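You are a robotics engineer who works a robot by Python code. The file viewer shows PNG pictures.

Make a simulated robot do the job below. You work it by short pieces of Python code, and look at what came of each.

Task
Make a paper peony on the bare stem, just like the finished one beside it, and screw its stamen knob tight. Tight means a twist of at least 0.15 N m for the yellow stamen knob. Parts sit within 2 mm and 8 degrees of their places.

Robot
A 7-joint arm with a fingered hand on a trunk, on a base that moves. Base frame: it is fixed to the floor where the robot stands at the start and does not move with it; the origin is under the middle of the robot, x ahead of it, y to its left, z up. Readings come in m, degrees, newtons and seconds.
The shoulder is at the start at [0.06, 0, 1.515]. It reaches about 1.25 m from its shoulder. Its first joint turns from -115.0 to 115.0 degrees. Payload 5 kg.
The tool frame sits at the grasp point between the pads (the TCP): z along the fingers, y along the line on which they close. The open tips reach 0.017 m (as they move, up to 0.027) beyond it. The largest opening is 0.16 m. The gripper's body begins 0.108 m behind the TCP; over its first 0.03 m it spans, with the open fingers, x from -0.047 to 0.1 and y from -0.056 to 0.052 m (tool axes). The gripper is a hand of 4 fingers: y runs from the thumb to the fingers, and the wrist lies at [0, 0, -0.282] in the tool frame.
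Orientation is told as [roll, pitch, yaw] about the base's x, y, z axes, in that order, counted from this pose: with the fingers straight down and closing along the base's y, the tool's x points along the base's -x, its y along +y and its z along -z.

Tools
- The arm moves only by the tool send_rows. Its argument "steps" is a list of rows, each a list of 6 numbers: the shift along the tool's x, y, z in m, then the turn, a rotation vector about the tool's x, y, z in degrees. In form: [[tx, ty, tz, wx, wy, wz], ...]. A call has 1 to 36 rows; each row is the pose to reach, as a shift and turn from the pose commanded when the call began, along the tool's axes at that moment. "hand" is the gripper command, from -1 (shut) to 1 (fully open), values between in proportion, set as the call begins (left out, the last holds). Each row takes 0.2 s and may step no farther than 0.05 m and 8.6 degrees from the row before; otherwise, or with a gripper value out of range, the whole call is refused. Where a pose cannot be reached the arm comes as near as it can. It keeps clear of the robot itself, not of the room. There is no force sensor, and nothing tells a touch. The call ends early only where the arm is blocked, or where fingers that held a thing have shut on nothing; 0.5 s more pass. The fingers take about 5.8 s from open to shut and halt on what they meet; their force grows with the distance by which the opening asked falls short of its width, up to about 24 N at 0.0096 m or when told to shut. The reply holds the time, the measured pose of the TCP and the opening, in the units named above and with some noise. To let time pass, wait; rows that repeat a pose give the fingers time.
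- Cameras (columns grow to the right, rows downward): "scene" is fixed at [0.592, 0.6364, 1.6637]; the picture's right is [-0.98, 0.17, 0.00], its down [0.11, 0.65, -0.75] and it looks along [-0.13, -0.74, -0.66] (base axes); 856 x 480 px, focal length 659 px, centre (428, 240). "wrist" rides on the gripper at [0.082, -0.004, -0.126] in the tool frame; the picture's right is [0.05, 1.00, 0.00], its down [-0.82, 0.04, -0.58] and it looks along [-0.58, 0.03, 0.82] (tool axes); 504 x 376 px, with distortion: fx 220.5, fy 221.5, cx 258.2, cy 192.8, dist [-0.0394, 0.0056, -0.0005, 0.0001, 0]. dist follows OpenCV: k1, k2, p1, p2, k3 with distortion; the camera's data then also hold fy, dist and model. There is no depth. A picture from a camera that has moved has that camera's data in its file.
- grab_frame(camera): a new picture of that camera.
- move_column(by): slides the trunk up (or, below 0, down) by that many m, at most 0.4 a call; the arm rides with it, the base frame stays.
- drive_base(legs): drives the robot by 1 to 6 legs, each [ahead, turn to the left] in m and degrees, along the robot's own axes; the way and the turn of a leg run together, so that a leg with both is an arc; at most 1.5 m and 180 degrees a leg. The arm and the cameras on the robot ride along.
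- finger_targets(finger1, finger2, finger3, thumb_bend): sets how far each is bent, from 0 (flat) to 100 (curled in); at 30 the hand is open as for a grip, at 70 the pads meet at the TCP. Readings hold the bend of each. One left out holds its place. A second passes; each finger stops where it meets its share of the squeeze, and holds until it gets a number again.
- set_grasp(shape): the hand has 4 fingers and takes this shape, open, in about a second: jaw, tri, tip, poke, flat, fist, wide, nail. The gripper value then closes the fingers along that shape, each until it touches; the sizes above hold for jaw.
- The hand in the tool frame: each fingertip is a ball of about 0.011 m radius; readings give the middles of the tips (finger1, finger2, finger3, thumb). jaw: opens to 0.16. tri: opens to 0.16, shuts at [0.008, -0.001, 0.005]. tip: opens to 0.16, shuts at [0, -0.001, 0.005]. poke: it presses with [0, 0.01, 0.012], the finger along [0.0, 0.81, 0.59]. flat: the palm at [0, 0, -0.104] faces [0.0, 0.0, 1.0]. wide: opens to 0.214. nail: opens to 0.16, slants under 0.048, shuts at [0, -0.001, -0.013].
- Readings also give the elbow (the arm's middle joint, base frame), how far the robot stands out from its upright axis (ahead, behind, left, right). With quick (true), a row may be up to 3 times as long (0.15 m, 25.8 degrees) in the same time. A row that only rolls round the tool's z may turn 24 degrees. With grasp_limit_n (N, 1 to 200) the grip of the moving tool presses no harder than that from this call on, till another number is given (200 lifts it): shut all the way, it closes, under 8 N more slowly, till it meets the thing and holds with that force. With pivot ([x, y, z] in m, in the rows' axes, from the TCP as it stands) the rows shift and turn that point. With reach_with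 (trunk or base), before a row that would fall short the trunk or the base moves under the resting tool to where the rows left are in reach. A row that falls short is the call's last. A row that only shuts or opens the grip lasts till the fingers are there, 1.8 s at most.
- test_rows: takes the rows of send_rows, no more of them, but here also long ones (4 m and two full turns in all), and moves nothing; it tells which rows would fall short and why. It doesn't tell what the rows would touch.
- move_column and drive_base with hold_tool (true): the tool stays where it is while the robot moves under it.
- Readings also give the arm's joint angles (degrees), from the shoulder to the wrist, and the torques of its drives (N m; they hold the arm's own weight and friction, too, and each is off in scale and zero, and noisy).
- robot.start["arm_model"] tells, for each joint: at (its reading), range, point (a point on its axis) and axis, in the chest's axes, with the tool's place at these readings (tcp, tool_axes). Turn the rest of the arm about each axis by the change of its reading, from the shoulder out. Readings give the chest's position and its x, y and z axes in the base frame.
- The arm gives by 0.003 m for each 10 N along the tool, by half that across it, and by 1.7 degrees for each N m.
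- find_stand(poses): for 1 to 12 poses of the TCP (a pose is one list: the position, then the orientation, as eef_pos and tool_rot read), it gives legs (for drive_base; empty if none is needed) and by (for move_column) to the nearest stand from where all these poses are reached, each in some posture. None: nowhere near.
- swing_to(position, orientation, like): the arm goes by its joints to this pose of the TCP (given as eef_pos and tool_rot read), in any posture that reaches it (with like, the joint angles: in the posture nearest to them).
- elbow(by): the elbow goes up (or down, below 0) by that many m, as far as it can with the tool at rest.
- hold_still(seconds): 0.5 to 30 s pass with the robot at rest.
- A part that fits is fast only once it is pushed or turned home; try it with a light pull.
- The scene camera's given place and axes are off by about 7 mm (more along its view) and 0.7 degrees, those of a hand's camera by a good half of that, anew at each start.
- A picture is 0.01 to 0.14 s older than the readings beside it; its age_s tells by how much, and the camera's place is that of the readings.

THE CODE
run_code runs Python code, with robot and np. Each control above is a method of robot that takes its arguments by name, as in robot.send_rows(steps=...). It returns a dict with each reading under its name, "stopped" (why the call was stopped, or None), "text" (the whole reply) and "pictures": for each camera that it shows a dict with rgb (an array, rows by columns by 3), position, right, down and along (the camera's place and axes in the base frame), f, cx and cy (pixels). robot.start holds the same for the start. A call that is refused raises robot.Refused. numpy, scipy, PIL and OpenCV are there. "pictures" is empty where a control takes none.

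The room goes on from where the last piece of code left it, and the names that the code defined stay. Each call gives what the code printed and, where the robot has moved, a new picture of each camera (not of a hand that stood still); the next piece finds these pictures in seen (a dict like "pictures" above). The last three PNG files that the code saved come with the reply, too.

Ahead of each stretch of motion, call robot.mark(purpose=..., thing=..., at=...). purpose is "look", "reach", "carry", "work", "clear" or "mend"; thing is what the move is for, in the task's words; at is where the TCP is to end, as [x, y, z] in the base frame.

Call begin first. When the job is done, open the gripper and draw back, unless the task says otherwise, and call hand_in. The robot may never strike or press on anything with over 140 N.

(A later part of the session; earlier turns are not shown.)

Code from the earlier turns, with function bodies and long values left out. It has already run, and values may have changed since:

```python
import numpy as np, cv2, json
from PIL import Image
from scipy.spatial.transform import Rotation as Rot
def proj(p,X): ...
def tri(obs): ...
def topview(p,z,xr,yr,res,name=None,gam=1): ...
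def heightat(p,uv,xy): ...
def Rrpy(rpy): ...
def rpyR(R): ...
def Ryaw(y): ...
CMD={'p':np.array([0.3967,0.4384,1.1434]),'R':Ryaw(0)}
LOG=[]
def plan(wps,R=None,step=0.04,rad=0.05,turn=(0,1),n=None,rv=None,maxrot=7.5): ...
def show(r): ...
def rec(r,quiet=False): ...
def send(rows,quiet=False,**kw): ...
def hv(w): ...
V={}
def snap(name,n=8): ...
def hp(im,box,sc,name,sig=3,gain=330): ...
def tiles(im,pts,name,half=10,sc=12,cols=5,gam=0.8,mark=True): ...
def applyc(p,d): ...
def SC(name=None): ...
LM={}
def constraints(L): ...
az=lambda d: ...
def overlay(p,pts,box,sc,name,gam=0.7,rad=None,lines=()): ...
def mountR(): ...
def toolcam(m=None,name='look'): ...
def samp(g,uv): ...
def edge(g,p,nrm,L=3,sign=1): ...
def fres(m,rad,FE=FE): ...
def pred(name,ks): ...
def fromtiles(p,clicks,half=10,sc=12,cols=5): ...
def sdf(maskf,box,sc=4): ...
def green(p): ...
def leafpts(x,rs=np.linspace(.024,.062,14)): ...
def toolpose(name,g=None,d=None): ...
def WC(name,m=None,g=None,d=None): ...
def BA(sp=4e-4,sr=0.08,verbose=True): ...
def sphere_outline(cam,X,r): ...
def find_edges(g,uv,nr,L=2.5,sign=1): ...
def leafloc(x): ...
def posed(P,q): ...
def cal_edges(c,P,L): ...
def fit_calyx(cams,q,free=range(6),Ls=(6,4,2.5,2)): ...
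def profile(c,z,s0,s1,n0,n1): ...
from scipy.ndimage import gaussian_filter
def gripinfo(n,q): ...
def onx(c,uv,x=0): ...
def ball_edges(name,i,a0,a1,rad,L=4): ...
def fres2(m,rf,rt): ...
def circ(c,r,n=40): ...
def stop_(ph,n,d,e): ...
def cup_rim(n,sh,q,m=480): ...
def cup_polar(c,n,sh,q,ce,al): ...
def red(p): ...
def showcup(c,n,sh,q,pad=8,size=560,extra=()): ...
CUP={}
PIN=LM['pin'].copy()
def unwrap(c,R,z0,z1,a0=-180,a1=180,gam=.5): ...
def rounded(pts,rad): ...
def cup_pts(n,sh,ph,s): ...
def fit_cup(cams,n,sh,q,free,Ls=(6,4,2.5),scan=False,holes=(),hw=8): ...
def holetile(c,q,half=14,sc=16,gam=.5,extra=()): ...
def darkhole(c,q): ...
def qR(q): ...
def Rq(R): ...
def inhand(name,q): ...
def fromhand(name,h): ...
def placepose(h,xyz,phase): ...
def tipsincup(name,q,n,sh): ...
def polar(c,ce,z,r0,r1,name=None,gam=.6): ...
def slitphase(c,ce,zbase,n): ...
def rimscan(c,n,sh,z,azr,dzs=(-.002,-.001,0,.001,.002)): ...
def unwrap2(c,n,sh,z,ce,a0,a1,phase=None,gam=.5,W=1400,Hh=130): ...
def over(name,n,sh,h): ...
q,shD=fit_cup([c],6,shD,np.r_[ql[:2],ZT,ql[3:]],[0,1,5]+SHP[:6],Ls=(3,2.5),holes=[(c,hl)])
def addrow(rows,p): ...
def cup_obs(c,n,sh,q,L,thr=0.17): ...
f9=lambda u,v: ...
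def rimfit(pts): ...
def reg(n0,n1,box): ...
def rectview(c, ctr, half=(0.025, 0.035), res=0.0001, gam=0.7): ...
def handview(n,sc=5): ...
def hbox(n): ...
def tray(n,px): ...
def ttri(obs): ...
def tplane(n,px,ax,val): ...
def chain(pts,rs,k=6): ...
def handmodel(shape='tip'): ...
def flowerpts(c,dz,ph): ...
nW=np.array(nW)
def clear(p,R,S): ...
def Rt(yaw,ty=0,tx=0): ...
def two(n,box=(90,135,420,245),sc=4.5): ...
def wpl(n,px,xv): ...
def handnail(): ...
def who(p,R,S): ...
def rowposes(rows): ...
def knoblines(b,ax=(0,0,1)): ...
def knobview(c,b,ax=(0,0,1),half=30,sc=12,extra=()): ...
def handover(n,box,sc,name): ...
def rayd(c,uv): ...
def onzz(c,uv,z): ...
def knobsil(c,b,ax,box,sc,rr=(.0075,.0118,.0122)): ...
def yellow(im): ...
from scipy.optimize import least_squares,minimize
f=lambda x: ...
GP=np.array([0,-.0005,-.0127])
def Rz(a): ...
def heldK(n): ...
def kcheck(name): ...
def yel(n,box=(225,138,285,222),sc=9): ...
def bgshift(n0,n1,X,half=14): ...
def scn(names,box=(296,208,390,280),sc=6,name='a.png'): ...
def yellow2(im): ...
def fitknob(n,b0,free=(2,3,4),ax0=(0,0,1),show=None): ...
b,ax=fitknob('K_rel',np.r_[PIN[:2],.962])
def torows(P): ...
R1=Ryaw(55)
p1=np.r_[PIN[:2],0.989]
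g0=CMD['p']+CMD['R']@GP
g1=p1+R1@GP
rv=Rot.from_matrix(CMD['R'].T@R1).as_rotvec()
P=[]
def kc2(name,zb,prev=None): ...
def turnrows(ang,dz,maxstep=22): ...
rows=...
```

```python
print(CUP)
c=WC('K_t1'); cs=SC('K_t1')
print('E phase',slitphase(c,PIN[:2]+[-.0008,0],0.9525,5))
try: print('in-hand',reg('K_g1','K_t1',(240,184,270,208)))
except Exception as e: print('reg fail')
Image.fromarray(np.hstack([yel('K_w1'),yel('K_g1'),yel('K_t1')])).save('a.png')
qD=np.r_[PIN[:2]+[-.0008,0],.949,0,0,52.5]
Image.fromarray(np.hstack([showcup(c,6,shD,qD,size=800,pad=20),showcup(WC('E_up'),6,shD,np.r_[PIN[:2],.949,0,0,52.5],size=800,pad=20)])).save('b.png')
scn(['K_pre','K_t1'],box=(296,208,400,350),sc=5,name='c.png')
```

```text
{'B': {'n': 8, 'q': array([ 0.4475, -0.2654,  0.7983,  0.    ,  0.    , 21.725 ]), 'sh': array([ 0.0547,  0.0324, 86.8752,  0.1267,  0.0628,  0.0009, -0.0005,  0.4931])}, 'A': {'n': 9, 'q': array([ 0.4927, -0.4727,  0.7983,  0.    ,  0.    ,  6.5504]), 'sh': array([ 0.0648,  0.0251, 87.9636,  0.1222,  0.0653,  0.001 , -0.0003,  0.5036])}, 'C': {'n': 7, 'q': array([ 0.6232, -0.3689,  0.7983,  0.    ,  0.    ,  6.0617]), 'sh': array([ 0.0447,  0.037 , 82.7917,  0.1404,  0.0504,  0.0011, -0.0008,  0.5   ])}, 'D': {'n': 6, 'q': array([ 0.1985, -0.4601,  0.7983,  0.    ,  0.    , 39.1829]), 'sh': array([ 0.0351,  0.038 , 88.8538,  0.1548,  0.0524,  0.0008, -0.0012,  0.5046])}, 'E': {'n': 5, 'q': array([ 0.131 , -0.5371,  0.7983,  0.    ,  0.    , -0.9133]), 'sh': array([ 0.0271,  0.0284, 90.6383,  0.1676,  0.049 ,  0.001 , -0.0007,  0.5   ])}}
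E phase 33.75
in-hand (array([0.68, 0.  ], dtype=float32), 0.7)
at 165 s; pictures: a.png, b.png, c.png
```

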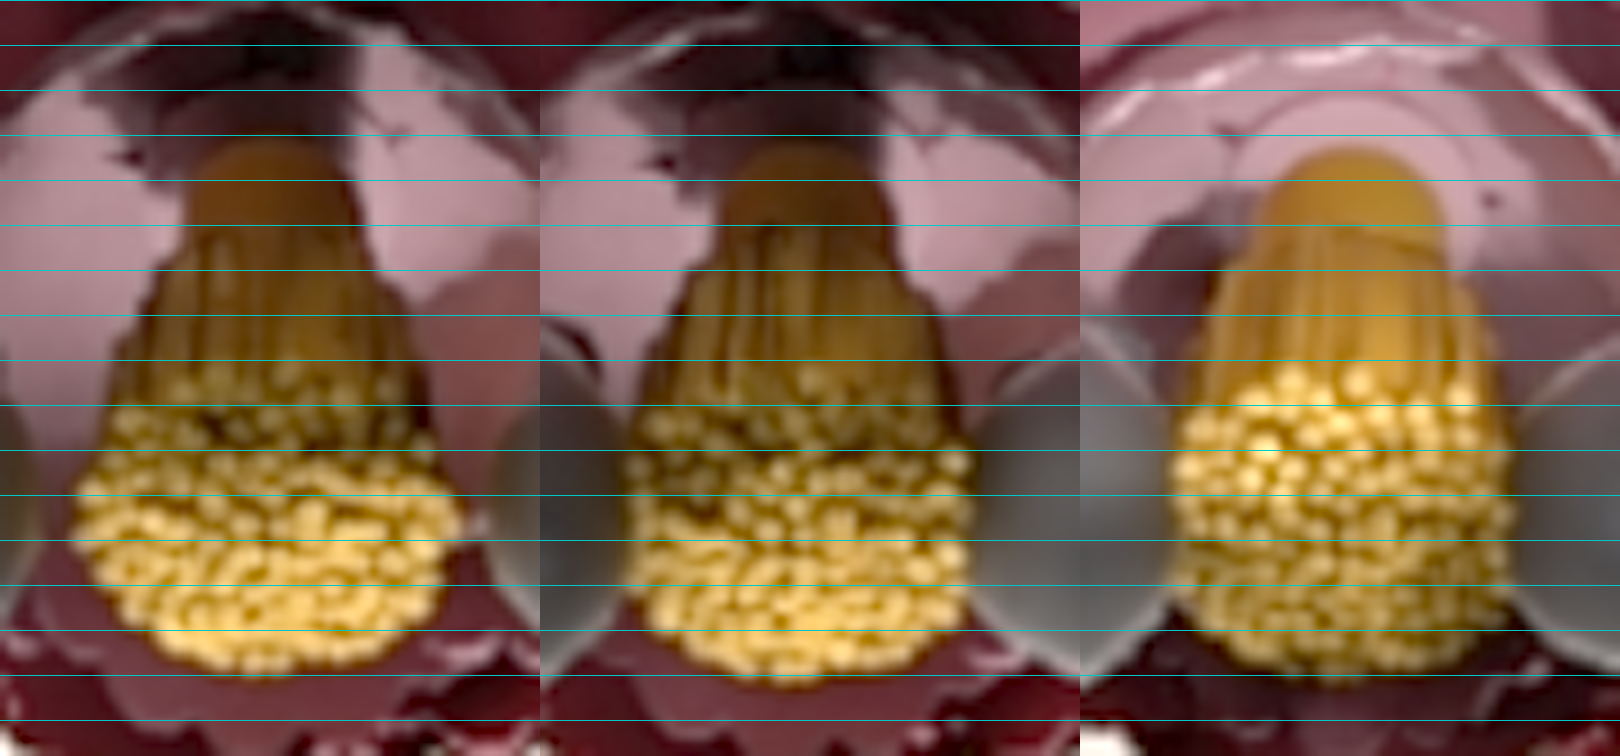

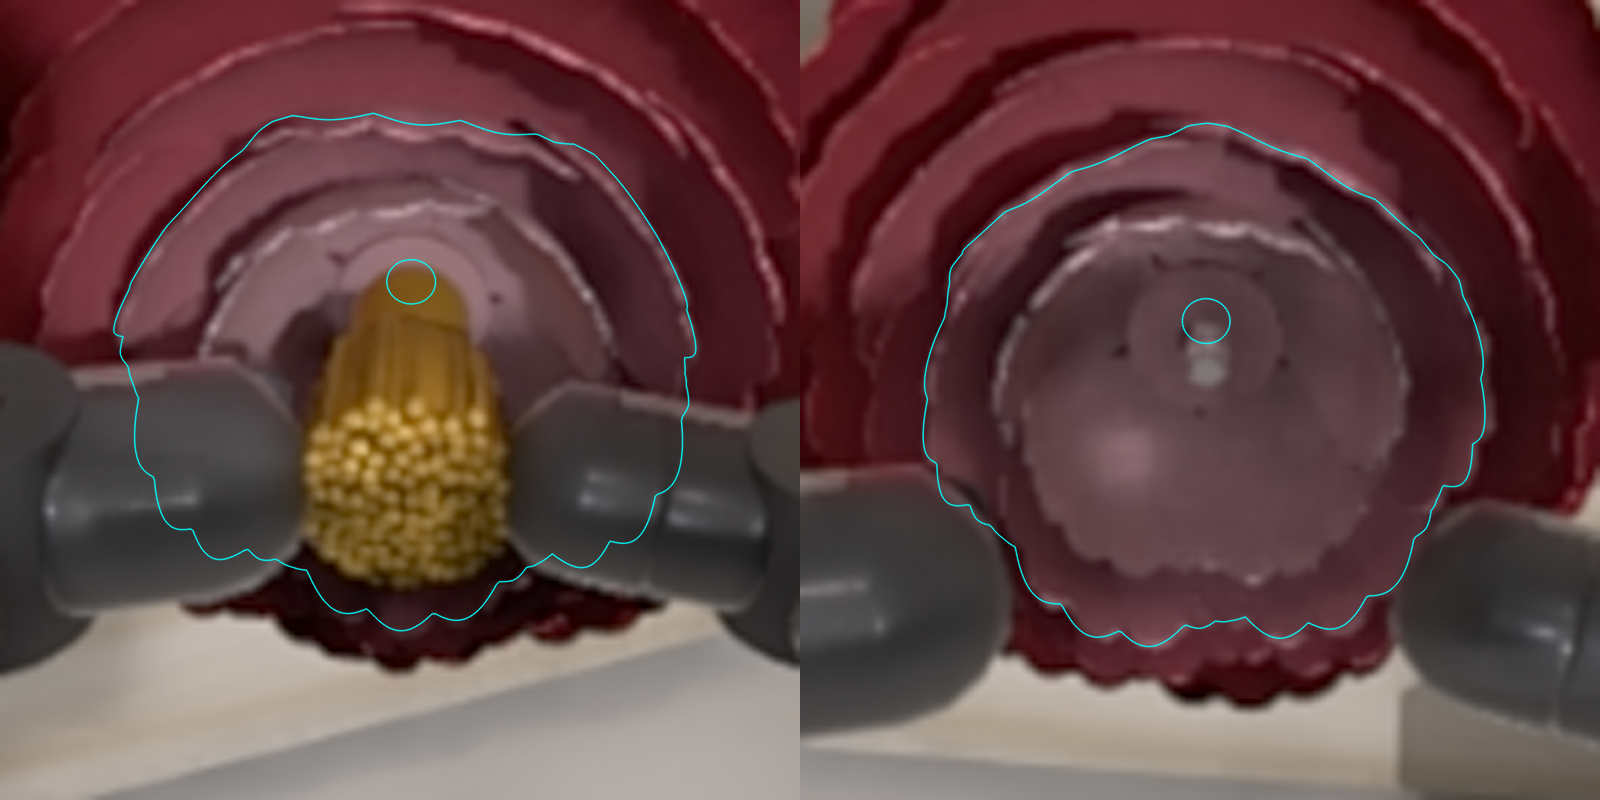

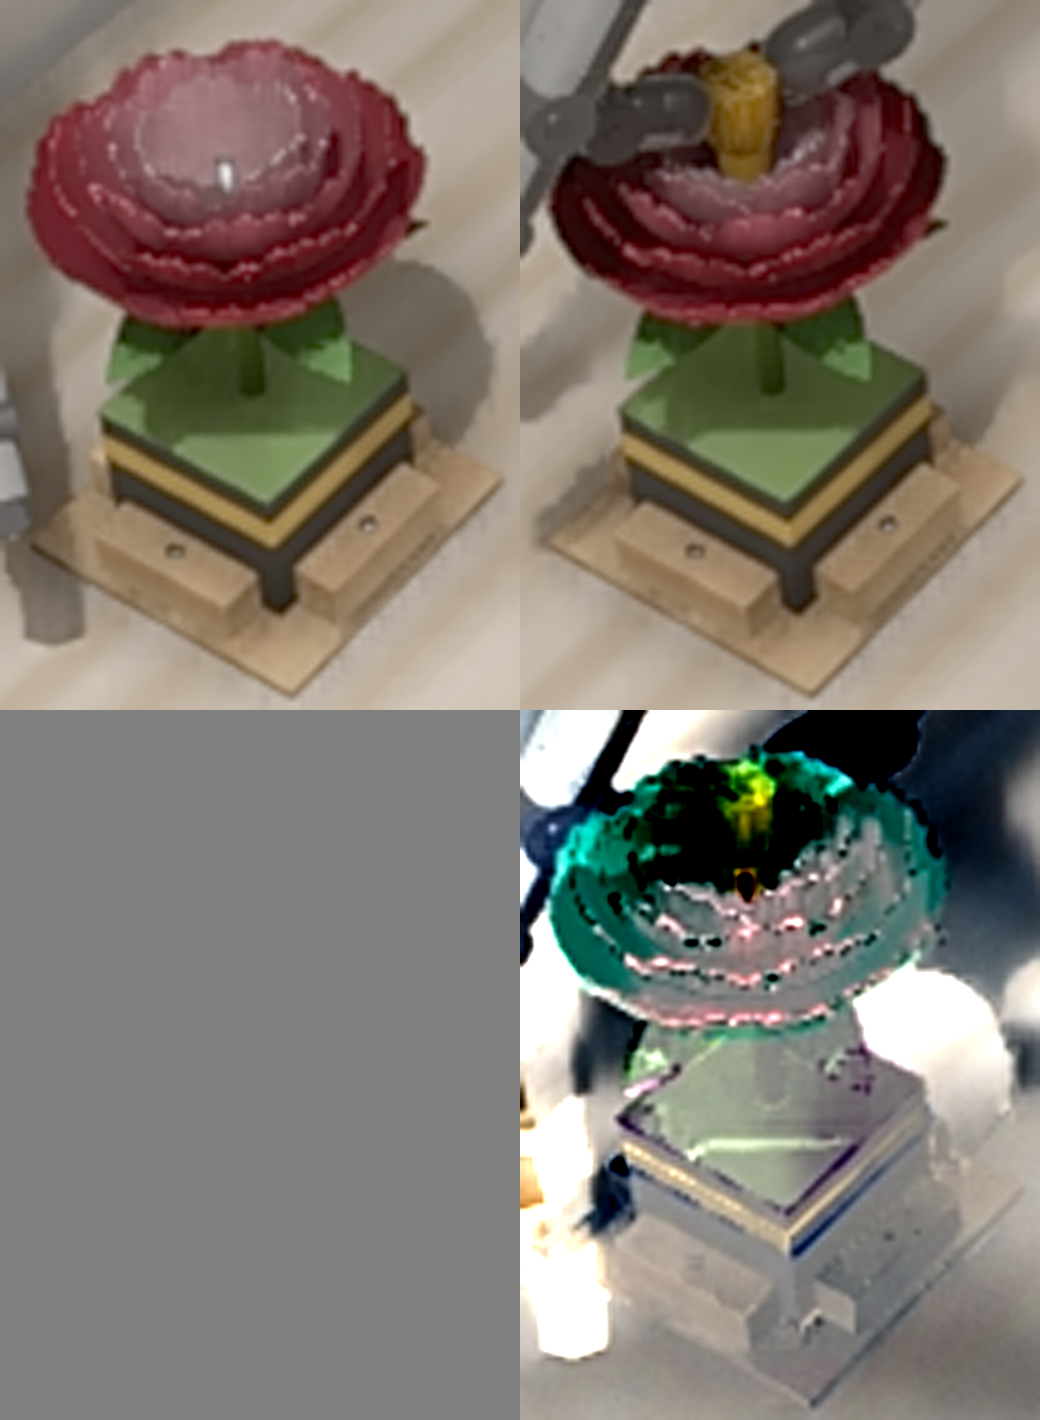

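```python
def sreg(n0,n1,box,mode='chroma'):
    x0,y0,x1,y1=box
    def g(n):
        im=np.log(V[n]['s']['rgbf'][y0-4:y1+4,x0-4:x1+4]+4).astype(np.float32)
        z=im[...,1]-cv2.GaussianBlur(im[...,1],(0,0),2.0)
        return cv2.resize(z,None,fx=4,fy=4,interpolation=cv2.INTER_CUBIC)
    a,b=g(n0)[16:-16,16:-16],g(n1); M=np.float32([[1,0,16],[0,1,16]])
    try: cc,M=cv2.findTransformECC(a,b,M,cv2.MOTION_TRANSLATION); return ((M[:,2]-16)/4).round(2),round(cc,2)
    except Exception: return None
SB={'TL':(313,286,325,302),'TN':(342,302,358,319),'TR':(370,280,381,294),'stem':(341,279,352,290),'jig':(325,313,338,324),'sepL':(316,276,327,286),'sepR':(358,276,369,286),'Arim':(332,267,360,276),'Brim':(330,258,358,266),'Crim':(335,248,358,255),'neck':(334,235,346,243)}
def potreg(n0,n1): print(n0,n1,{k:(lambda r:None if r is None else (r[0].tolist() and [round(float(v),2) for v in r[0]],r[1]))(sreg(n0,n1,b)) for k,b in SB.items()})
potreg('K_w1','K_g1'); potreg('K_w1','K_t1'); potreg('K_pre','K_t1')
for X in (LM['TN'],PIN): print([(proj(cs,X+d)-proj(cs,X))[0].round(2) for d in np.eye(3)*.001])
scn(['K_w1','K_t1'],box=(310,270,385,335),sc=9,name='c.png')
```

```text
K_w1 K_g1 {'TL': ([-0.08, -0.06], 1.0), 'TN': ([-0.09, -0.15], 1.0), 'TR': ([-0.13, -0.13], 0.99), 'stem': ([-0.15, -0.11], 0.98), 'jig': ([-0.01, 0.01], 1.0), 'sepL': ([-0.02, -0.24], 0.89), 'sepR': ([-0.09, -0.22], 0.96), 'Arim': ([-0.56, -0.18], 0.87), 'Brim': ([-0.43, -0.18], 0.84), 'Crim': ([-0.46, -0.51], 0.83), 'neck': ([-0.38, -0.31], 0.74)}
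K_w1 K_t1 {'TL': ([-0.08, -0.42], 0.92), 'TN': ([-0.32, -0.26], 0.99), 'TR': ([-0.16, 0.05], 0.99), 'stem': ([-0.07, -0.25], 0.99), 'jig': ([0.0, 0.01], 1.0), 'sepL': ([-0.04, -0.67], 0.82), 'sepR': ([-0.23, -0.12], 0.91), 'Arim': ([-0.61, -0.46], 0.82), 'Brim': ([-0.23, -0.49], 0.77), 'Crim': ([0.0, -0.51], 0.74), 'neck': None}
K_pre K_t1 {'TL': ([-0.1, -0.43], 0.93), 'TN': ([-0.32, -0.25], 0.99), 'TR': ([-0.27, 0.16], 0.98), 'stem': ([-0.03, -0.32], 0.99), 'jig': ([0.0, 0.03], 1.0), 'sepL': ([-0.07, -0.63], 0.82), 'sepR': ([-0.2, 0.1], 0.88), 'Arim': ([-0.55, -0.42], 0.78), 'Brim': ([-0.23, -0.41], 0.75), 'Crim': ([0.28, -0.28], 0.68), 'neck': None}
[array([-0.6 ,  0.08]), array([0.05, 0.44]), array([-0.05, -0.41])]
[array([-0.62,  0.07]), array([0.05, 0.41]), array([-0.06, -0.46])]
at 165 s; pictures: c.png
```

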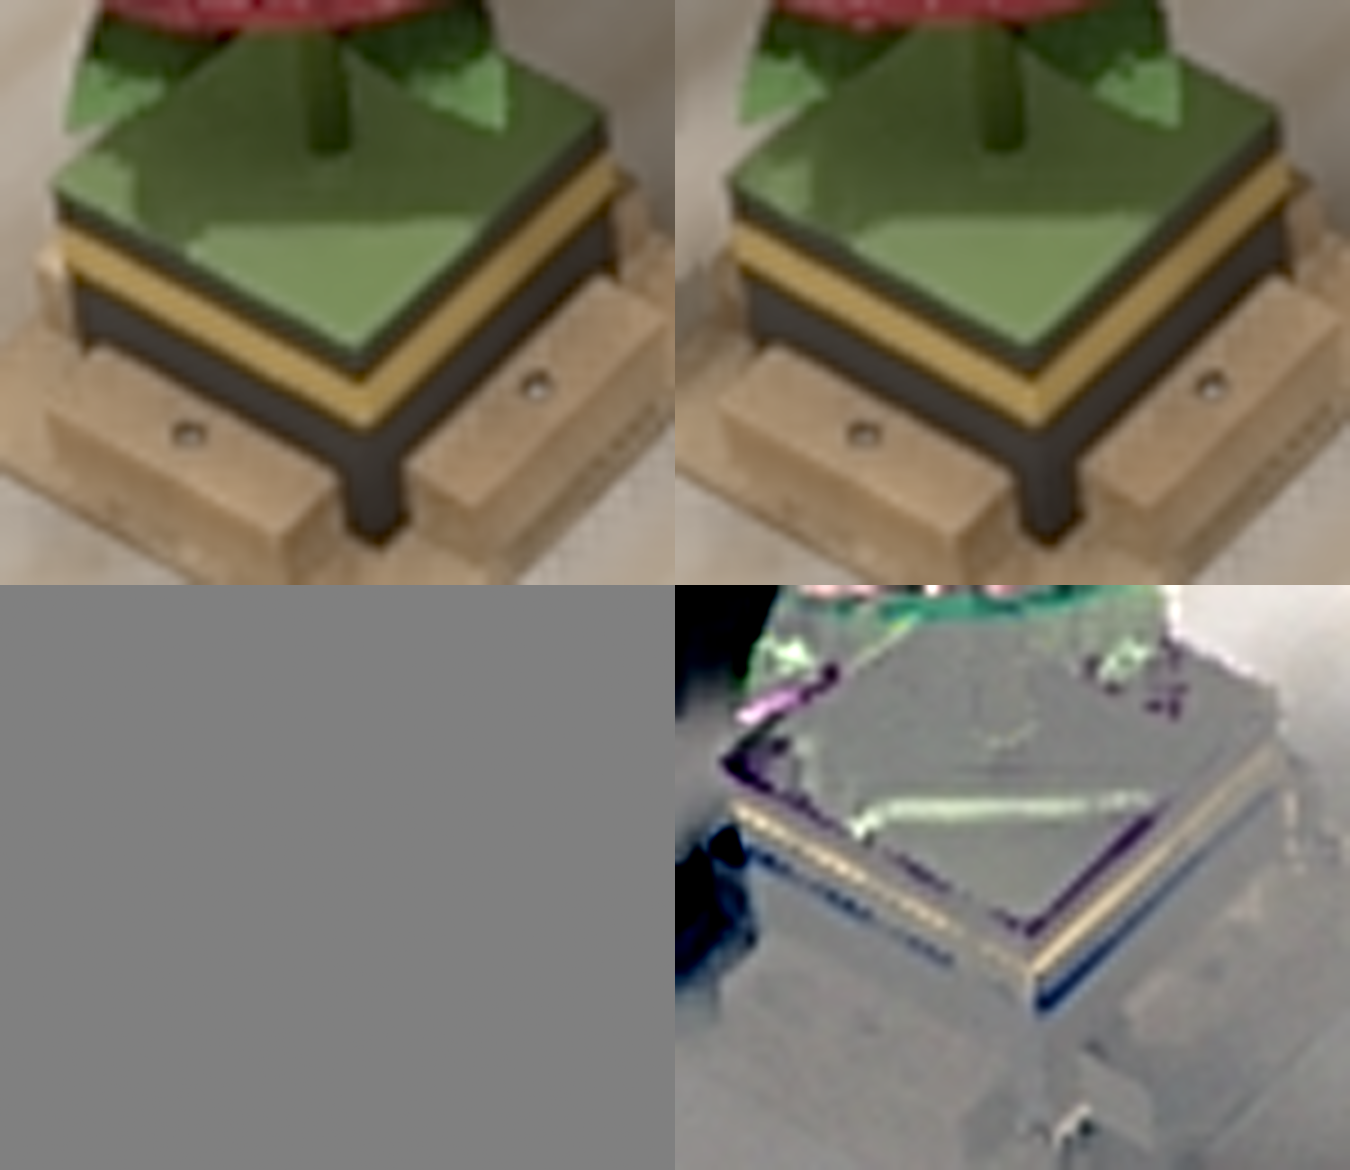

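```python
def kprof(n):
    cs=SC(n); d=np.r_[PIN[:2],0]-np.r_[cs['position'][:2],0]; d/=np.linalg.norm(d); e=np.cross(d,[0,0,1.])
    a=np.arange(-.02,.02,.0001); b=np.arange(1.025,.925,-.0001); A,B=np.meshgrid(a,b); X=np.r_[PIN[:2],0]+A[...,None]*e+B[...,None]*np.array([0,0,1.])
    uv=proj(cs,X.reshape(-1,3)).reshape(*A.shape,2)-.5
    im=cv2.remap(cs['rgbf'].astype(np.float32),uv[...,0].astype(np.float32),uv[...,1].astype(np.float32),cv2.INTER_LANCZOS4)
    return a,b,im
def kline(names,zlo=.962,zhi=.976):
    out=[]
    for n in names:
        a,b,im=kprof(n); g=np.log(im[:,160:240,0].mean(1)); h=g-gaussian_filter(g,25); m=(b>zlo)&(b<zhi); i=np.where(m)[0][np.argmin(h[m])]
        print(n,'dark line z',round(b[i],4))
        o=np.ascontiguousarray((255*(np.clip(im*1.2,0,255)/255)**.8).astype(np.uint8))
        for z in np.arange(.93,1.021,.005):
            y=int(round((1.025-z)/.0001)); cv2.line(o,(0,y),(60,y),(0,255,255),1); cv2.putText(o,'%.3f'%z,(0,y-2),0,.35,(0,255,255))
        cv2.line(o,(120,i),(140,i),(0,255,255),1); out.append(o)
    Image.fromarray(np.hstack(out)).save('b.png')
kline(['K_rel','K_w1','K_g1','K_t1'],.966)
```

```text
K_rel dark line z 0.9715
K_w1 dark line z 0.9713
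K_g1 dark line z 0.9722
K_t1 dark line z 0.9725
at 165 s; pictures: b.png
```

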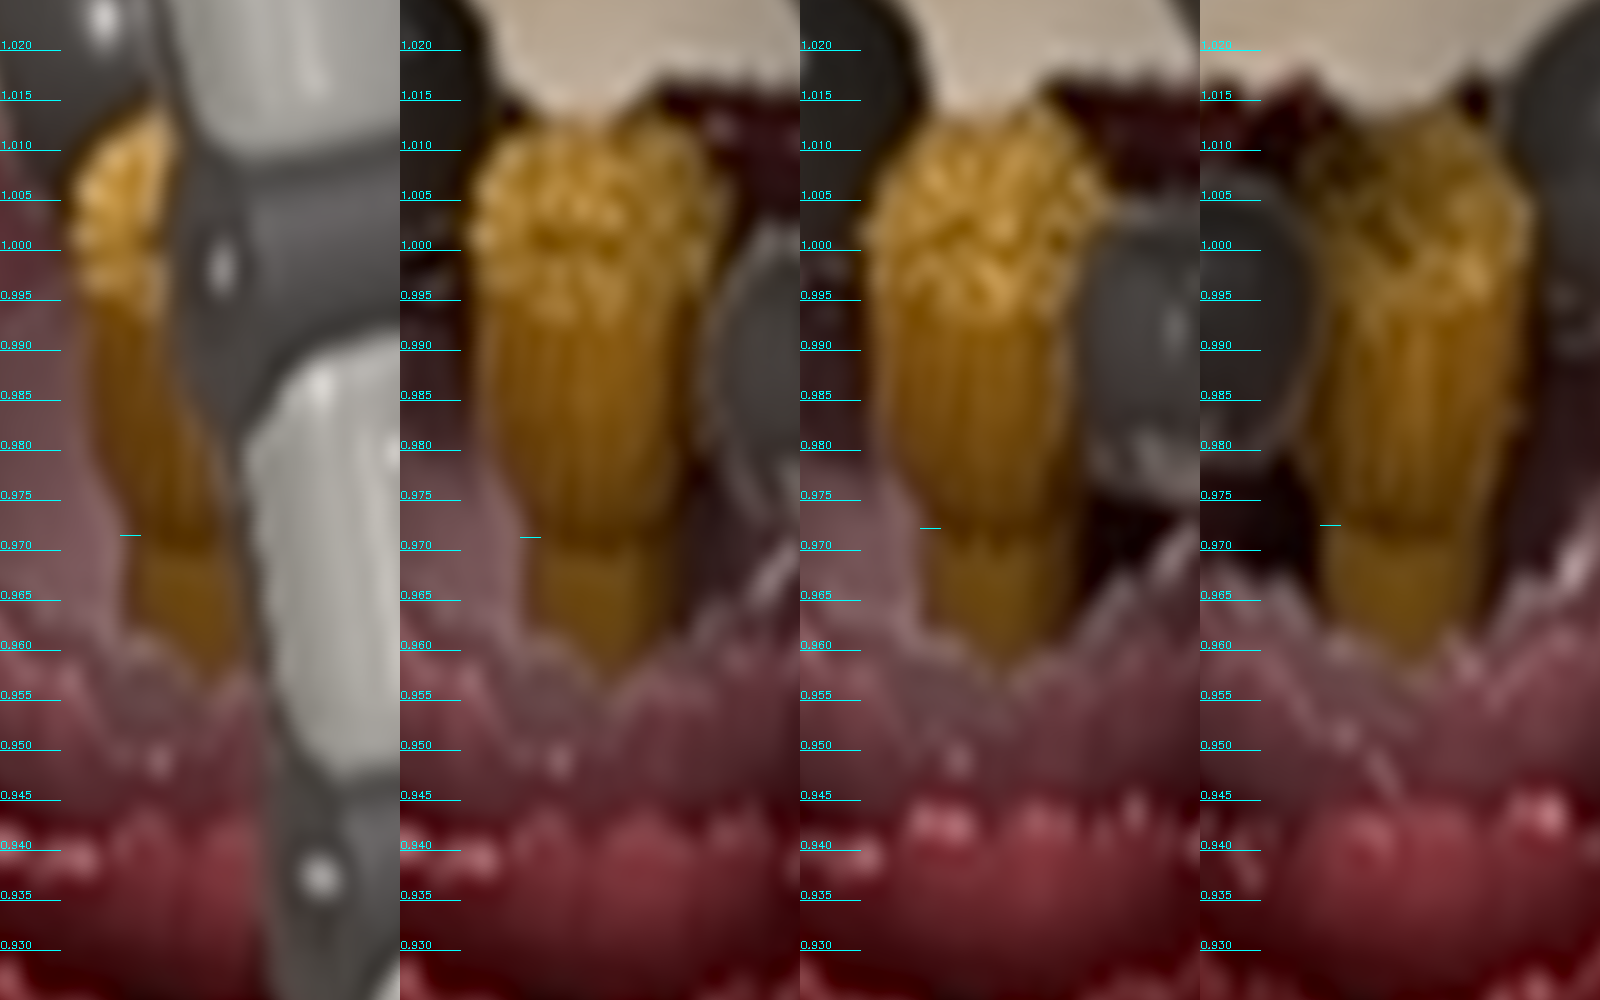

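```python
CEN=np.r_[PIN[:2]+[-.0001,.0005],0]; ECC=np.array([0,-.00085,0])
def screwrows(ang,z1,maxstep=20,ecc=ECC,bump=0.,ecc1=None):
    base=turnrows(ang,0,maxstep); u=base[:,5]/ang; rows=base.copy(); N=len(u)
    off0=CMD['p']-(CEN-CMD['R']@ecc); off0[2]=0
    for i,a in enumerate(base[:,5]):
        R=CMD['R']@Rz(a); p=CEN-R@ecc+off0*max(0,1-(i+1)/3); p[2]=CMD['p'][2]+(z1-CMD['p'][2])*u[i]+bump*min(1,(i+1)/2,(N-1-i)/2)
        rows[i,:3]=(p-CMD['p'])@CMD['R']
    return rows
rows=screwrows(237,.9876)
print(len(rows)); print(robot.test_rows(steps=rows.tolist())['text'])
try: send(rows)
except robot.Refused as e: print('refused',e)
else:
    print(LOG[-1]['r']["joints allow a turn about the tool's z of"])
    kc2('K_t2',.9615); potreg('K_w1','K_t2'); kline(['K_w1','K_g1','K_t1','K_t2'],.965); scn(['K_w1','K_t2'],name='c.png')
```

```text
13
every row is in reach
fingertips at the last pose, as now bent (base frame): [[0.483, -0.124, 0.991], [0.573, -0.15, 1.001], [0.529, -0.082, 0.985], [0.609, -0.175, 1.004]]
t 167.7 stopped None pos [0.5901, -0.1614, 0.9889] rot [-0.1, 0.0, 54.9] open 0.0203
 cmd [ 0.5894 -0.161   0.9876] [ 0.  0. 55.] err mm [ 0.6915 -0.3879  1.3   ]
 bend [15.0, 71.0, 26.0, 55.0] tips [[0.0303, 0.1093, -0.0021], [0.0001, 0.0192, -0.0116], [-0.03, 0.0958, 0.0039], [0.0004, -0.0234, -0.0154]]
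 q [-11.8, 68.6, -33.3, 112.6, 85.8, 30.8, 128.5] tau [-1.08, -43.8, -6.08, -2.3, 0.12, 0.54, 0.5] chest [-0.0008, 0.0003, 1.5154]
[40.0, -360.0]
K_w1 K_t2 {'TL': ([0.02, -0.35], 0.98), 'TN': ([-0.31, 0.06], 1.0), 'TR': ([0.02, 0.42], 0.93), 'stem': ([0.07, 0.07], 0.99), 'jig': ([0.01, 0.01], 1.0), 'sepL': ([-0.07, -0.22], 0.93), 'sepR': ([-0.58, 0.22], 0.87), 'Arim': ([-0.65, 0.07], 0.86), 'Brim': ([-0.19, 0.06], 0.9), 'Crim': ([-0.01, 0.16], 0.86), 'neck': ([0.08, 0.51], 0.81)}
K_w1 dark line z 0.9713
K_g1 dark line z 0.9722
K_t1 dark line z 0.9725
K_t2 dark line z 0.9704
at 168 s; pictures: scene, wrist, a.png, b.png, c.png
```

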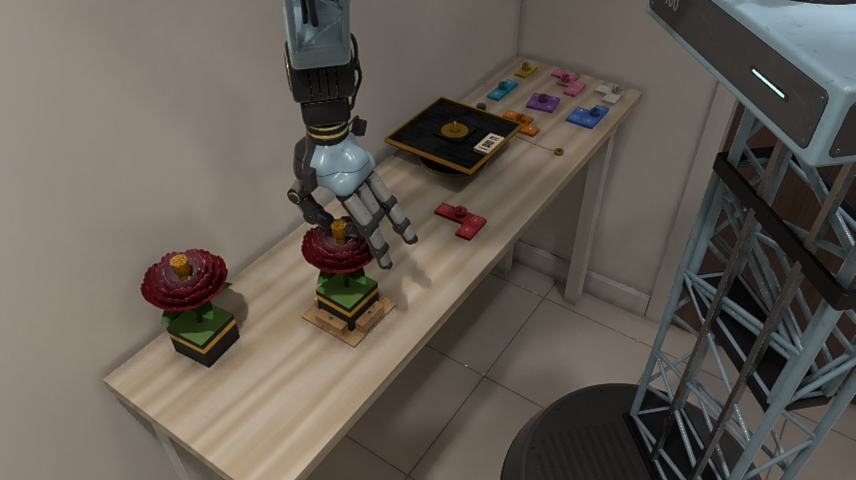

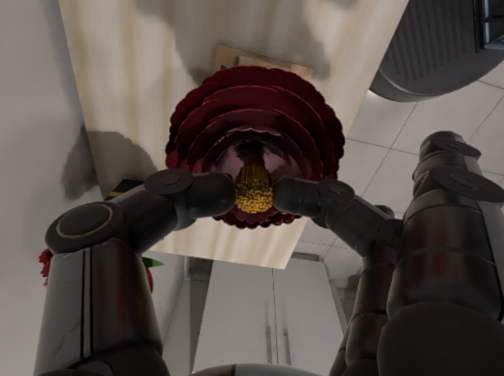

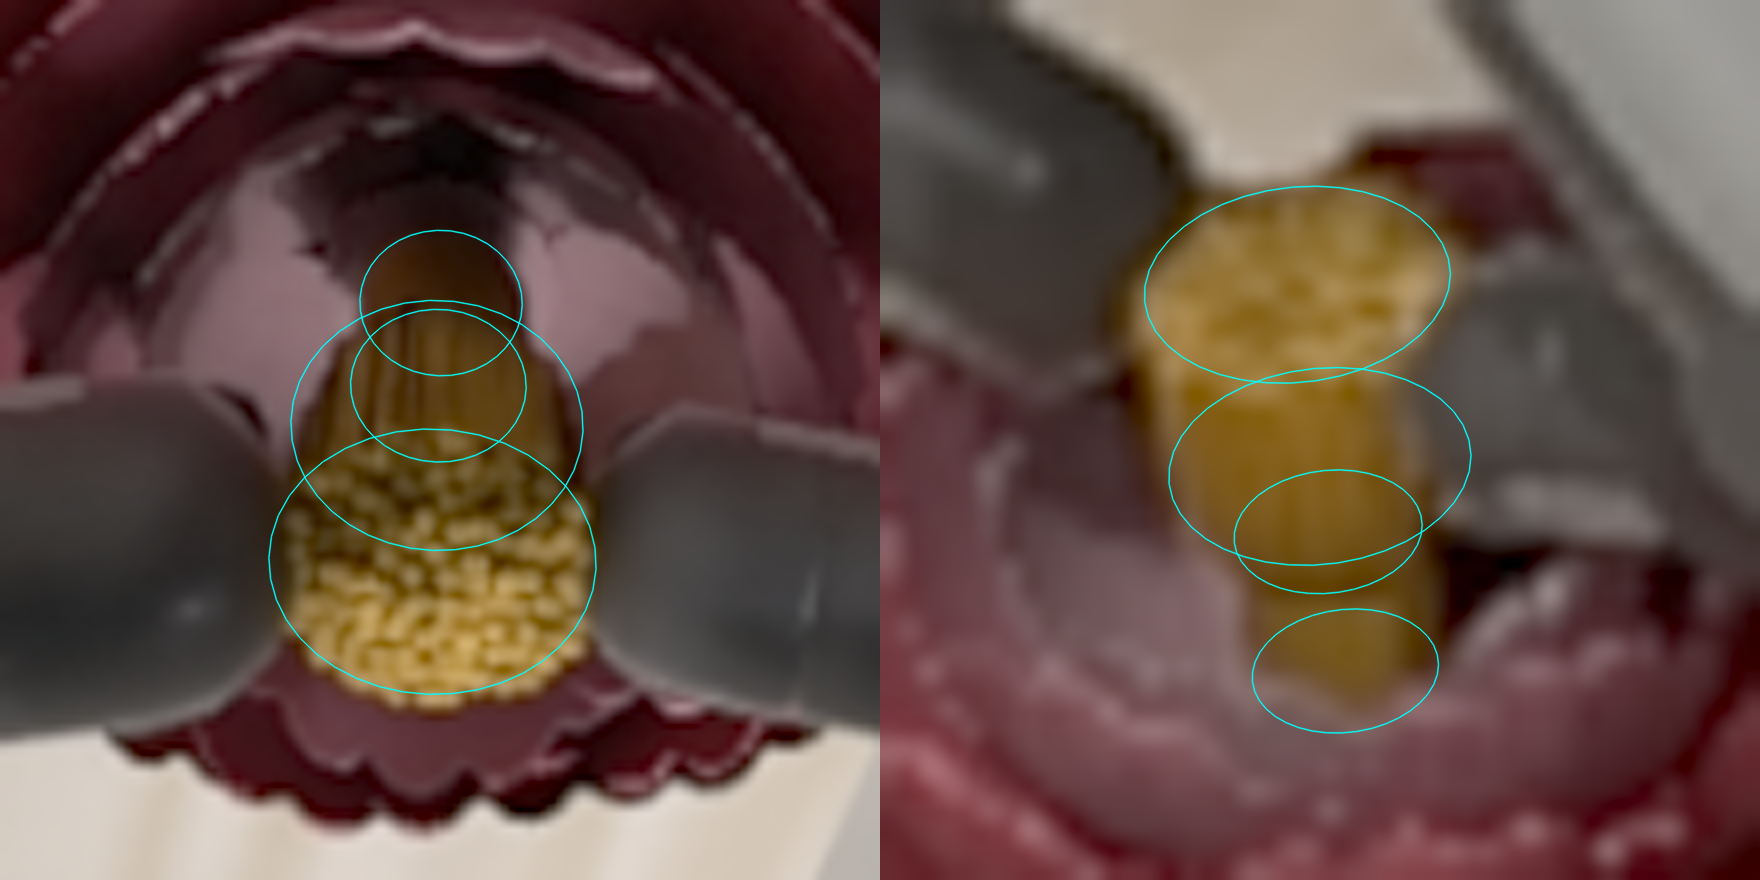

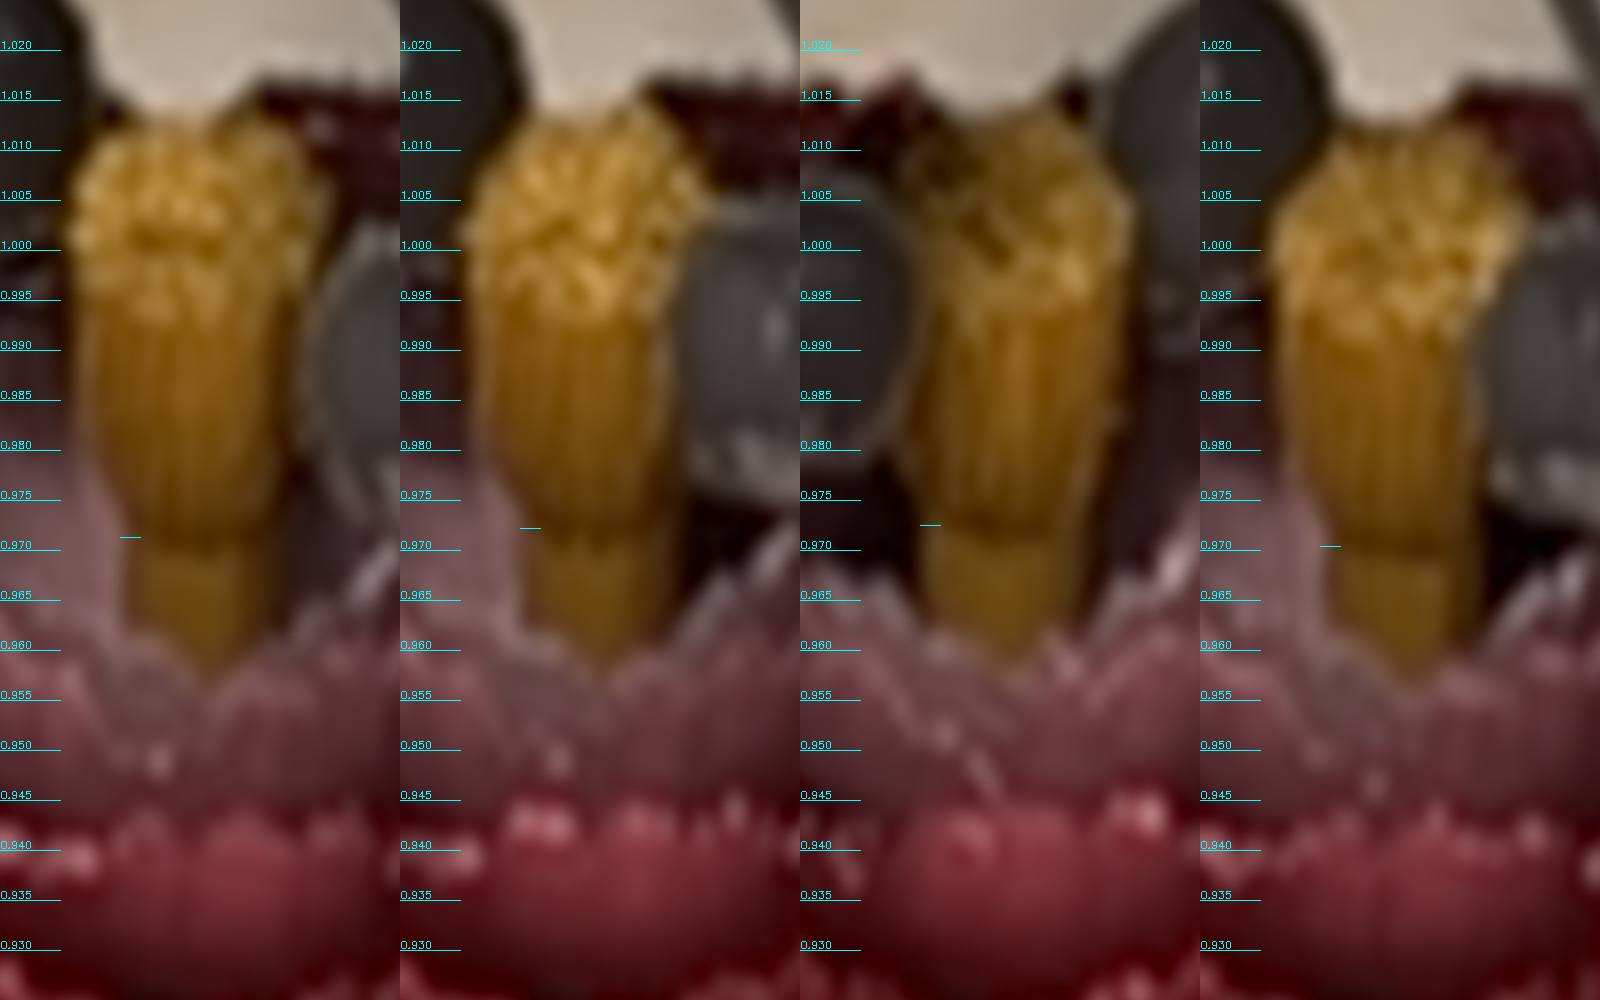

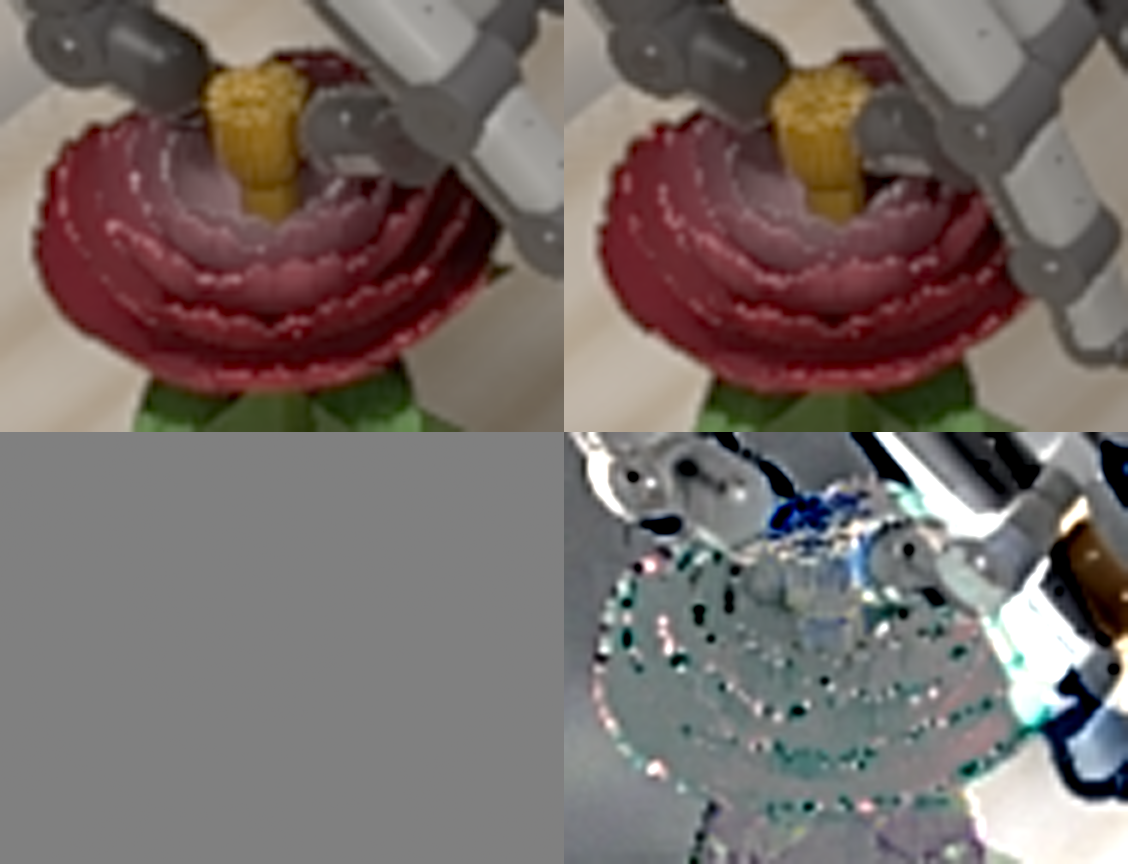

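```python
def wreg(n0,n1,box):
    try: return reg(n0,n1,box)
    except Exception: return None
WB={'knob':(241,184,269,208),'Dnear':(225,120,285,134),'Cnear':(215,100,295,116),'Bnear':(205,82,305,100),'far':(225,212,285,232),'Aleft':(162,100,185,160),'Aright':(325,100,350,160)}
print({k:wreg('K_g1','K_t2',b) for k,b in WB.items()})
c=WC('K_t2'); xh=CMD['R'][:,0]; yh=CMD['R'][:,1]
for k,X in {'Dnear':xh*.034+[0,0,.987],'Cnear':xh*.0445+[0,0,.982],'Bnear':xh*.055+[0,0,.974],'far':-xh*.045+[0,0,.982],'Aleft':-yh*.065+[0,0,.963]}.items():
    X=X+np.r_[PIN[:2],0]; print(k,(proj(c,X+[0,0,.001])-proj(c,X))[0].round(2))
print([(V[n]['r']['elbow'],round(np.array(V[n]['r']['elbow'])@nW,3)) for n in ('K_grip','K_over','K_w1','K_t2')])
# finished flower's knob in the same rectified view
PIN0=PIN.copy(); ims=[]
for ctr,dz in ((PIN0,0),(LM['mknob'],-.0055)):
    cs=SC('K_t2'); d=np.r_[ctr[:2],0]-np.r_[cs['position'][:2],0]; d/=np.linalg.norm(d); e=np.cross(d,[0,0,1.])
    a=np.arange(-.04,.04,.0001); b=np.arange(1.025,.925,-.0001); A,B=np.meshgrid(a,b); X=np.r_[ctr[:2],dz]+A[...,None]*e+B[...,None]*np.array([0,0,1.])
    uv=proj(cs,X.reshape(-1,3)).reshape(*A.shape,2)-.5
    im=cv2.remap(cs['rgbf'].astype(np.float32),uv[...,0].astype(np.float32),uv[...,1].astype(np.float32),cv2.INTER_LANCZOS4)
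    o=np.ascontiguousarray((255*(np.clip(im*1.2,0,255)/255)**.8).astype(np.uint8))
    for z in np.arange(.93,1.021,.005):
        y=int(round((1.025-z)/.0001)); cv2.line(o,(200,y),(260,y),(0,255,255),1); cv2.putText(o,'%.3f'%z,(200,y-2),0,.35,(0,255,255))
    ims.append(o)
Image.fromarray(np.hstack(ims)).save('a.png')
```

```text
{'knob': (array([ 0.15, -0.18], dtype=float32), 0.91), 'Dnear': (array([0.49, 0.35], dtype=float32), 0.92), 'Cnear': (array([0.32, 0.12], dtype=float32), 0.88), 'Bnear': (array([ 0.12, -0.09], dtype=float32), 0.93), 'far': (array([-0.98,  0.72], dtype=float32), 0.93), 'Aleft': (array([-0.74, -0.55], dtype=float32), 0.94), 'Aright': (array([0.34, 1.03], dtype=float32), 0.96)}
Dnear [-0.02  0.63]
Cnear [-0.01  0.49]
Bnear [-0.    0.32]
far [-0.03  0.91]
Aleft [-0.47  0.64]
[([0.503, -0.2381, 1.5146], np.float64(0.527)), ([0.443, -0.2409, 1.7333], np.float64(0.486)), ([0.4874, -0.1594, 1.7229], np.float64(0.461)), ([0.535, 0.0732, 1.6647], np.float64(0.333))]
at 168 s; pictures: a.png
```

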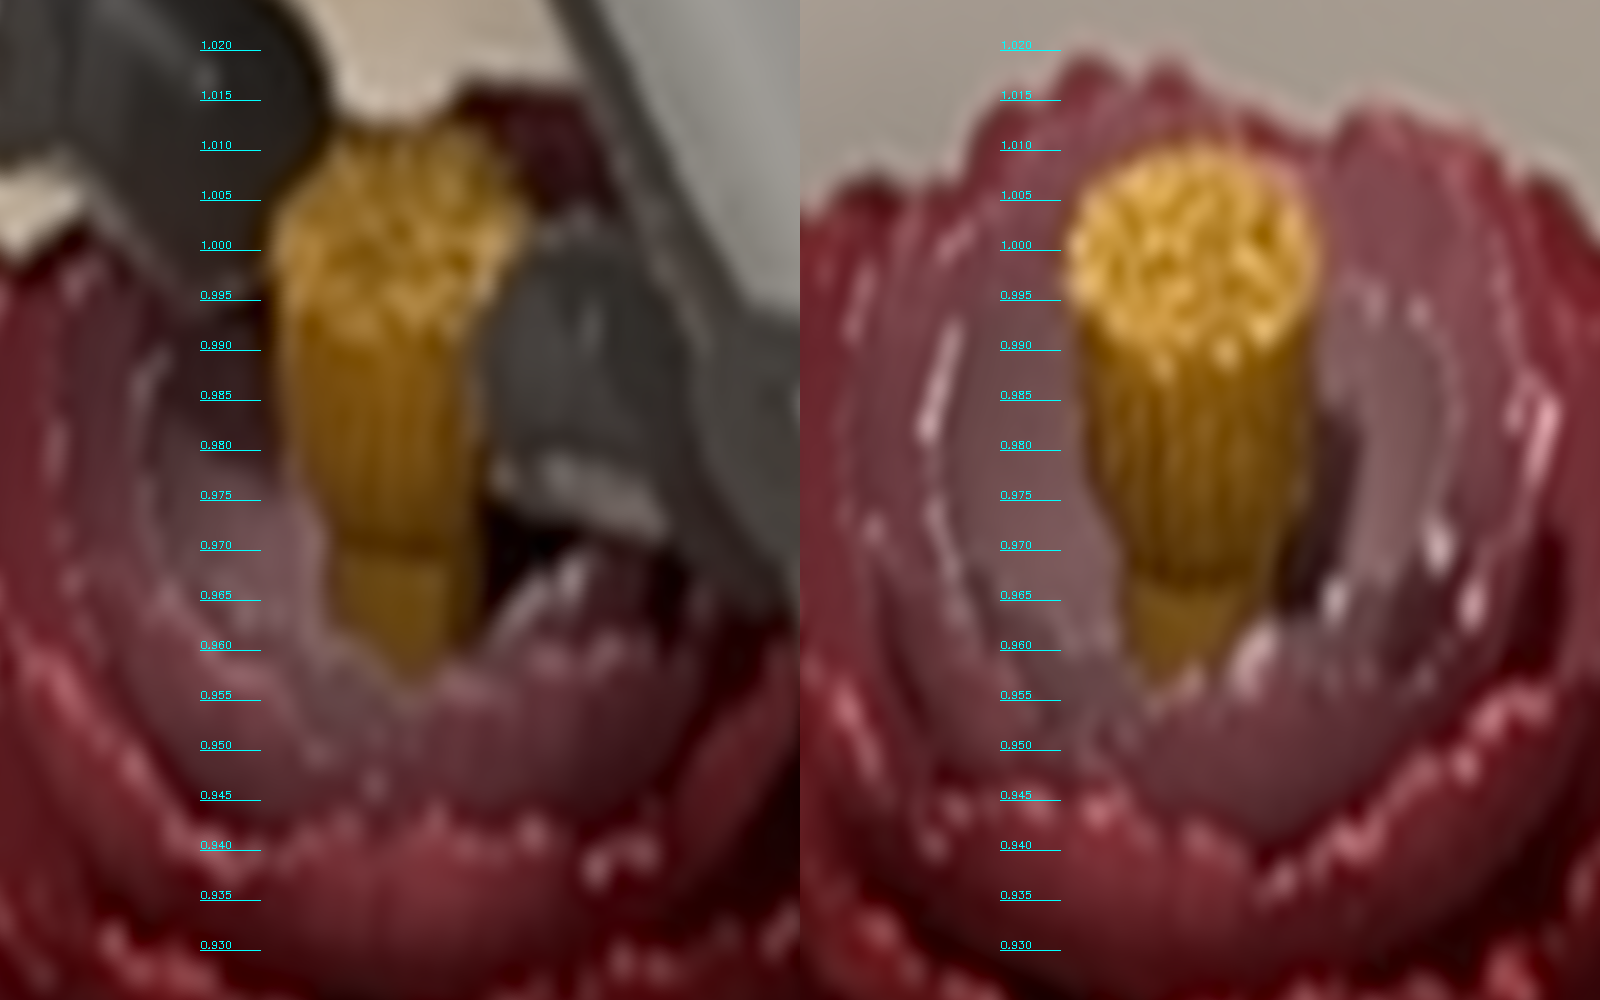

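```python
def windback(ang,z1):
    robot.mark(purpose='work',thing='yellow stamen knob',at=[float(CEN[0]),float(CEN[1]),float(z1)])
    send([[0,0,0,0,0,0]],hand=hv(0.028),quiet=True); print('open',LOG[-1]['r']['opening'],LOG[-1]['r']['t'])
    assert LOG[-1]['r']['opening']>0.025
    send(screwrows(-ang,z1,maxstep=23.5,bump=.003,ecc=np.array([0,-.0003,0])))
def pinch(F,wd=0.011):
    send([[0,0,0,0,0,0]],hand=hv(wd),grasp_limit_n=F)
    assert 0.016<LOG[-1]['r']['opening']<0.024
windback(400,.9886); snap('K_w2',8)
pinch(10); snap('K_g2',8)
send(screwrows(400,.9874,maxstep=22))
kc2('K_t3',.9600); potreg('K_t2','K_t3'); kline(['K_w1','K_t2','K_t3'],.964); scn(['K_t2','K_t3'],name='c.png')
print({k:wreg('K_t2','K_t3',b) for k,b in WB.items()})
```

```text
open 0.0272 169.2
t 173.6 stopped None pos [0.5913, -0.1619, 0.9893] rot [0.1, -0.3, 95.2] open 0.0278
 cmd [ 0.5898 -0.1615  0.9886] [ 0.  0. 95.] err mm [ 1.4941 -0.3742  0.7   ]
 bend [1.0, 68.0, 1.0, 53.0] tips [[0.0295, 0.1252, -0.0152], [0.0, 0.0242, -0.0121], [-0.0303, 0.1248, -0.0151], [0.0002, -0.027, -0.0135]]
 q [29.0, 61.7, 13.8, 112.5, -60.9, 13.7, -147.5] tau [-1.35, -43.32, 5.87, -4.28, 0.27, 0.14, 0.64] chest [-0.0009, -0.0005, 1.515]
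t 175.0 stopped None pos [0.591, -0.1615, 0.9889] rot [0.1, -0.3, 94.8] open 0.0198
 cmd [ 0.5898 -0.1615  0.9886] [ 0.  0. 95.] err mm [1.1941 0.0258 0.3   ]
 bend [15.0, 71.0, 17.0, 55.0] tips [[0.0301, 0.1083, -0.0024], [0.0002, 0.0196, -0.0113], [-0.0298, 0.108, -0.0021], [0.0006, -0.0228, -0.0135]]
 q [29.0, 61.7, 13.6, 112.5, -60.7, 13.5, -147.1] tau [-0.52, -45.1, 6.45, -4.55, 0.22, 0.13, 0.38] chest [-0.0007, -0.0001, 1.515]
t 179.6 stopped None pos [0.5911, -0.162, 0.9889] rot [0.0, -0.1, 54.8] open 0.0193
 cmd [ 0.5894 -0.161   0.9874] [ 0.  0. 55.] err mm [ 1.6915 -0.9879  1.5   ]
 bend [27.0, 71.0, 27.0, 55.0] tips [[0.0298, 0.095, 0.0039], [0.0002, 0.0196, -0.0113], [-0.0299, 0.0954, 0.0042], [0.0006, -0.0228, -0.0135]]
 q [-10.1, 67.4, -31.4, 112.7, 84.0, 29.0, 129.0] tau [-0.65, -42.77, -7.31, -1.48, -0.11, 0.27, 0.4] chest [0.0013, 0.0009, 1.514]
K_t2 K_t3 {'TL': ([0.02, -0.05], 0.99), 'TN': ([-0.09, -0.07], 1.0), 'TR': ([-0.03, 0.03], 1.0), 'stem': ([-0.02, -0.09], 1.0), 'jig': ([-0.01, 0.01], 1.0), 'sepL': ([0.22, -0.35], 0.9), 'sepR': ([0.03, 0.03], 0.98), 'Arim': ([0.11, -0.15], 0.84), 'Brim': ([-0.14, -0.12], 0.83), 'Crim': ([0.19, -0.0], 0.77), 'neck': ([0.11, 0.33], 0.66)}
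K_w1 dark line z 0.9713
K_t2 dark line z 0.9704
K_t3 dark line z 0.9699
{'knob': (array([-0.03, -0.67], dtype=float32), 0.21), 'Dnear': (array([-0.05, -1.68], dtype=float32), 0.92), 'Cnear': (array([ -6.37, -11.17], dtype=float32), 0.39), 'Bnear': None, 'far': (array([-0.1 , -0.93], dtype=float32), 0.96), 'Aleft': (array([-0.19, -1.6 ], dtype=float32), 0.97), 'Aright': (array([ 0.32, -1.22], dtype=float32), 0.98)}
at 180 s; pictures: scene, wrist, a.png, b.png, c.png
```

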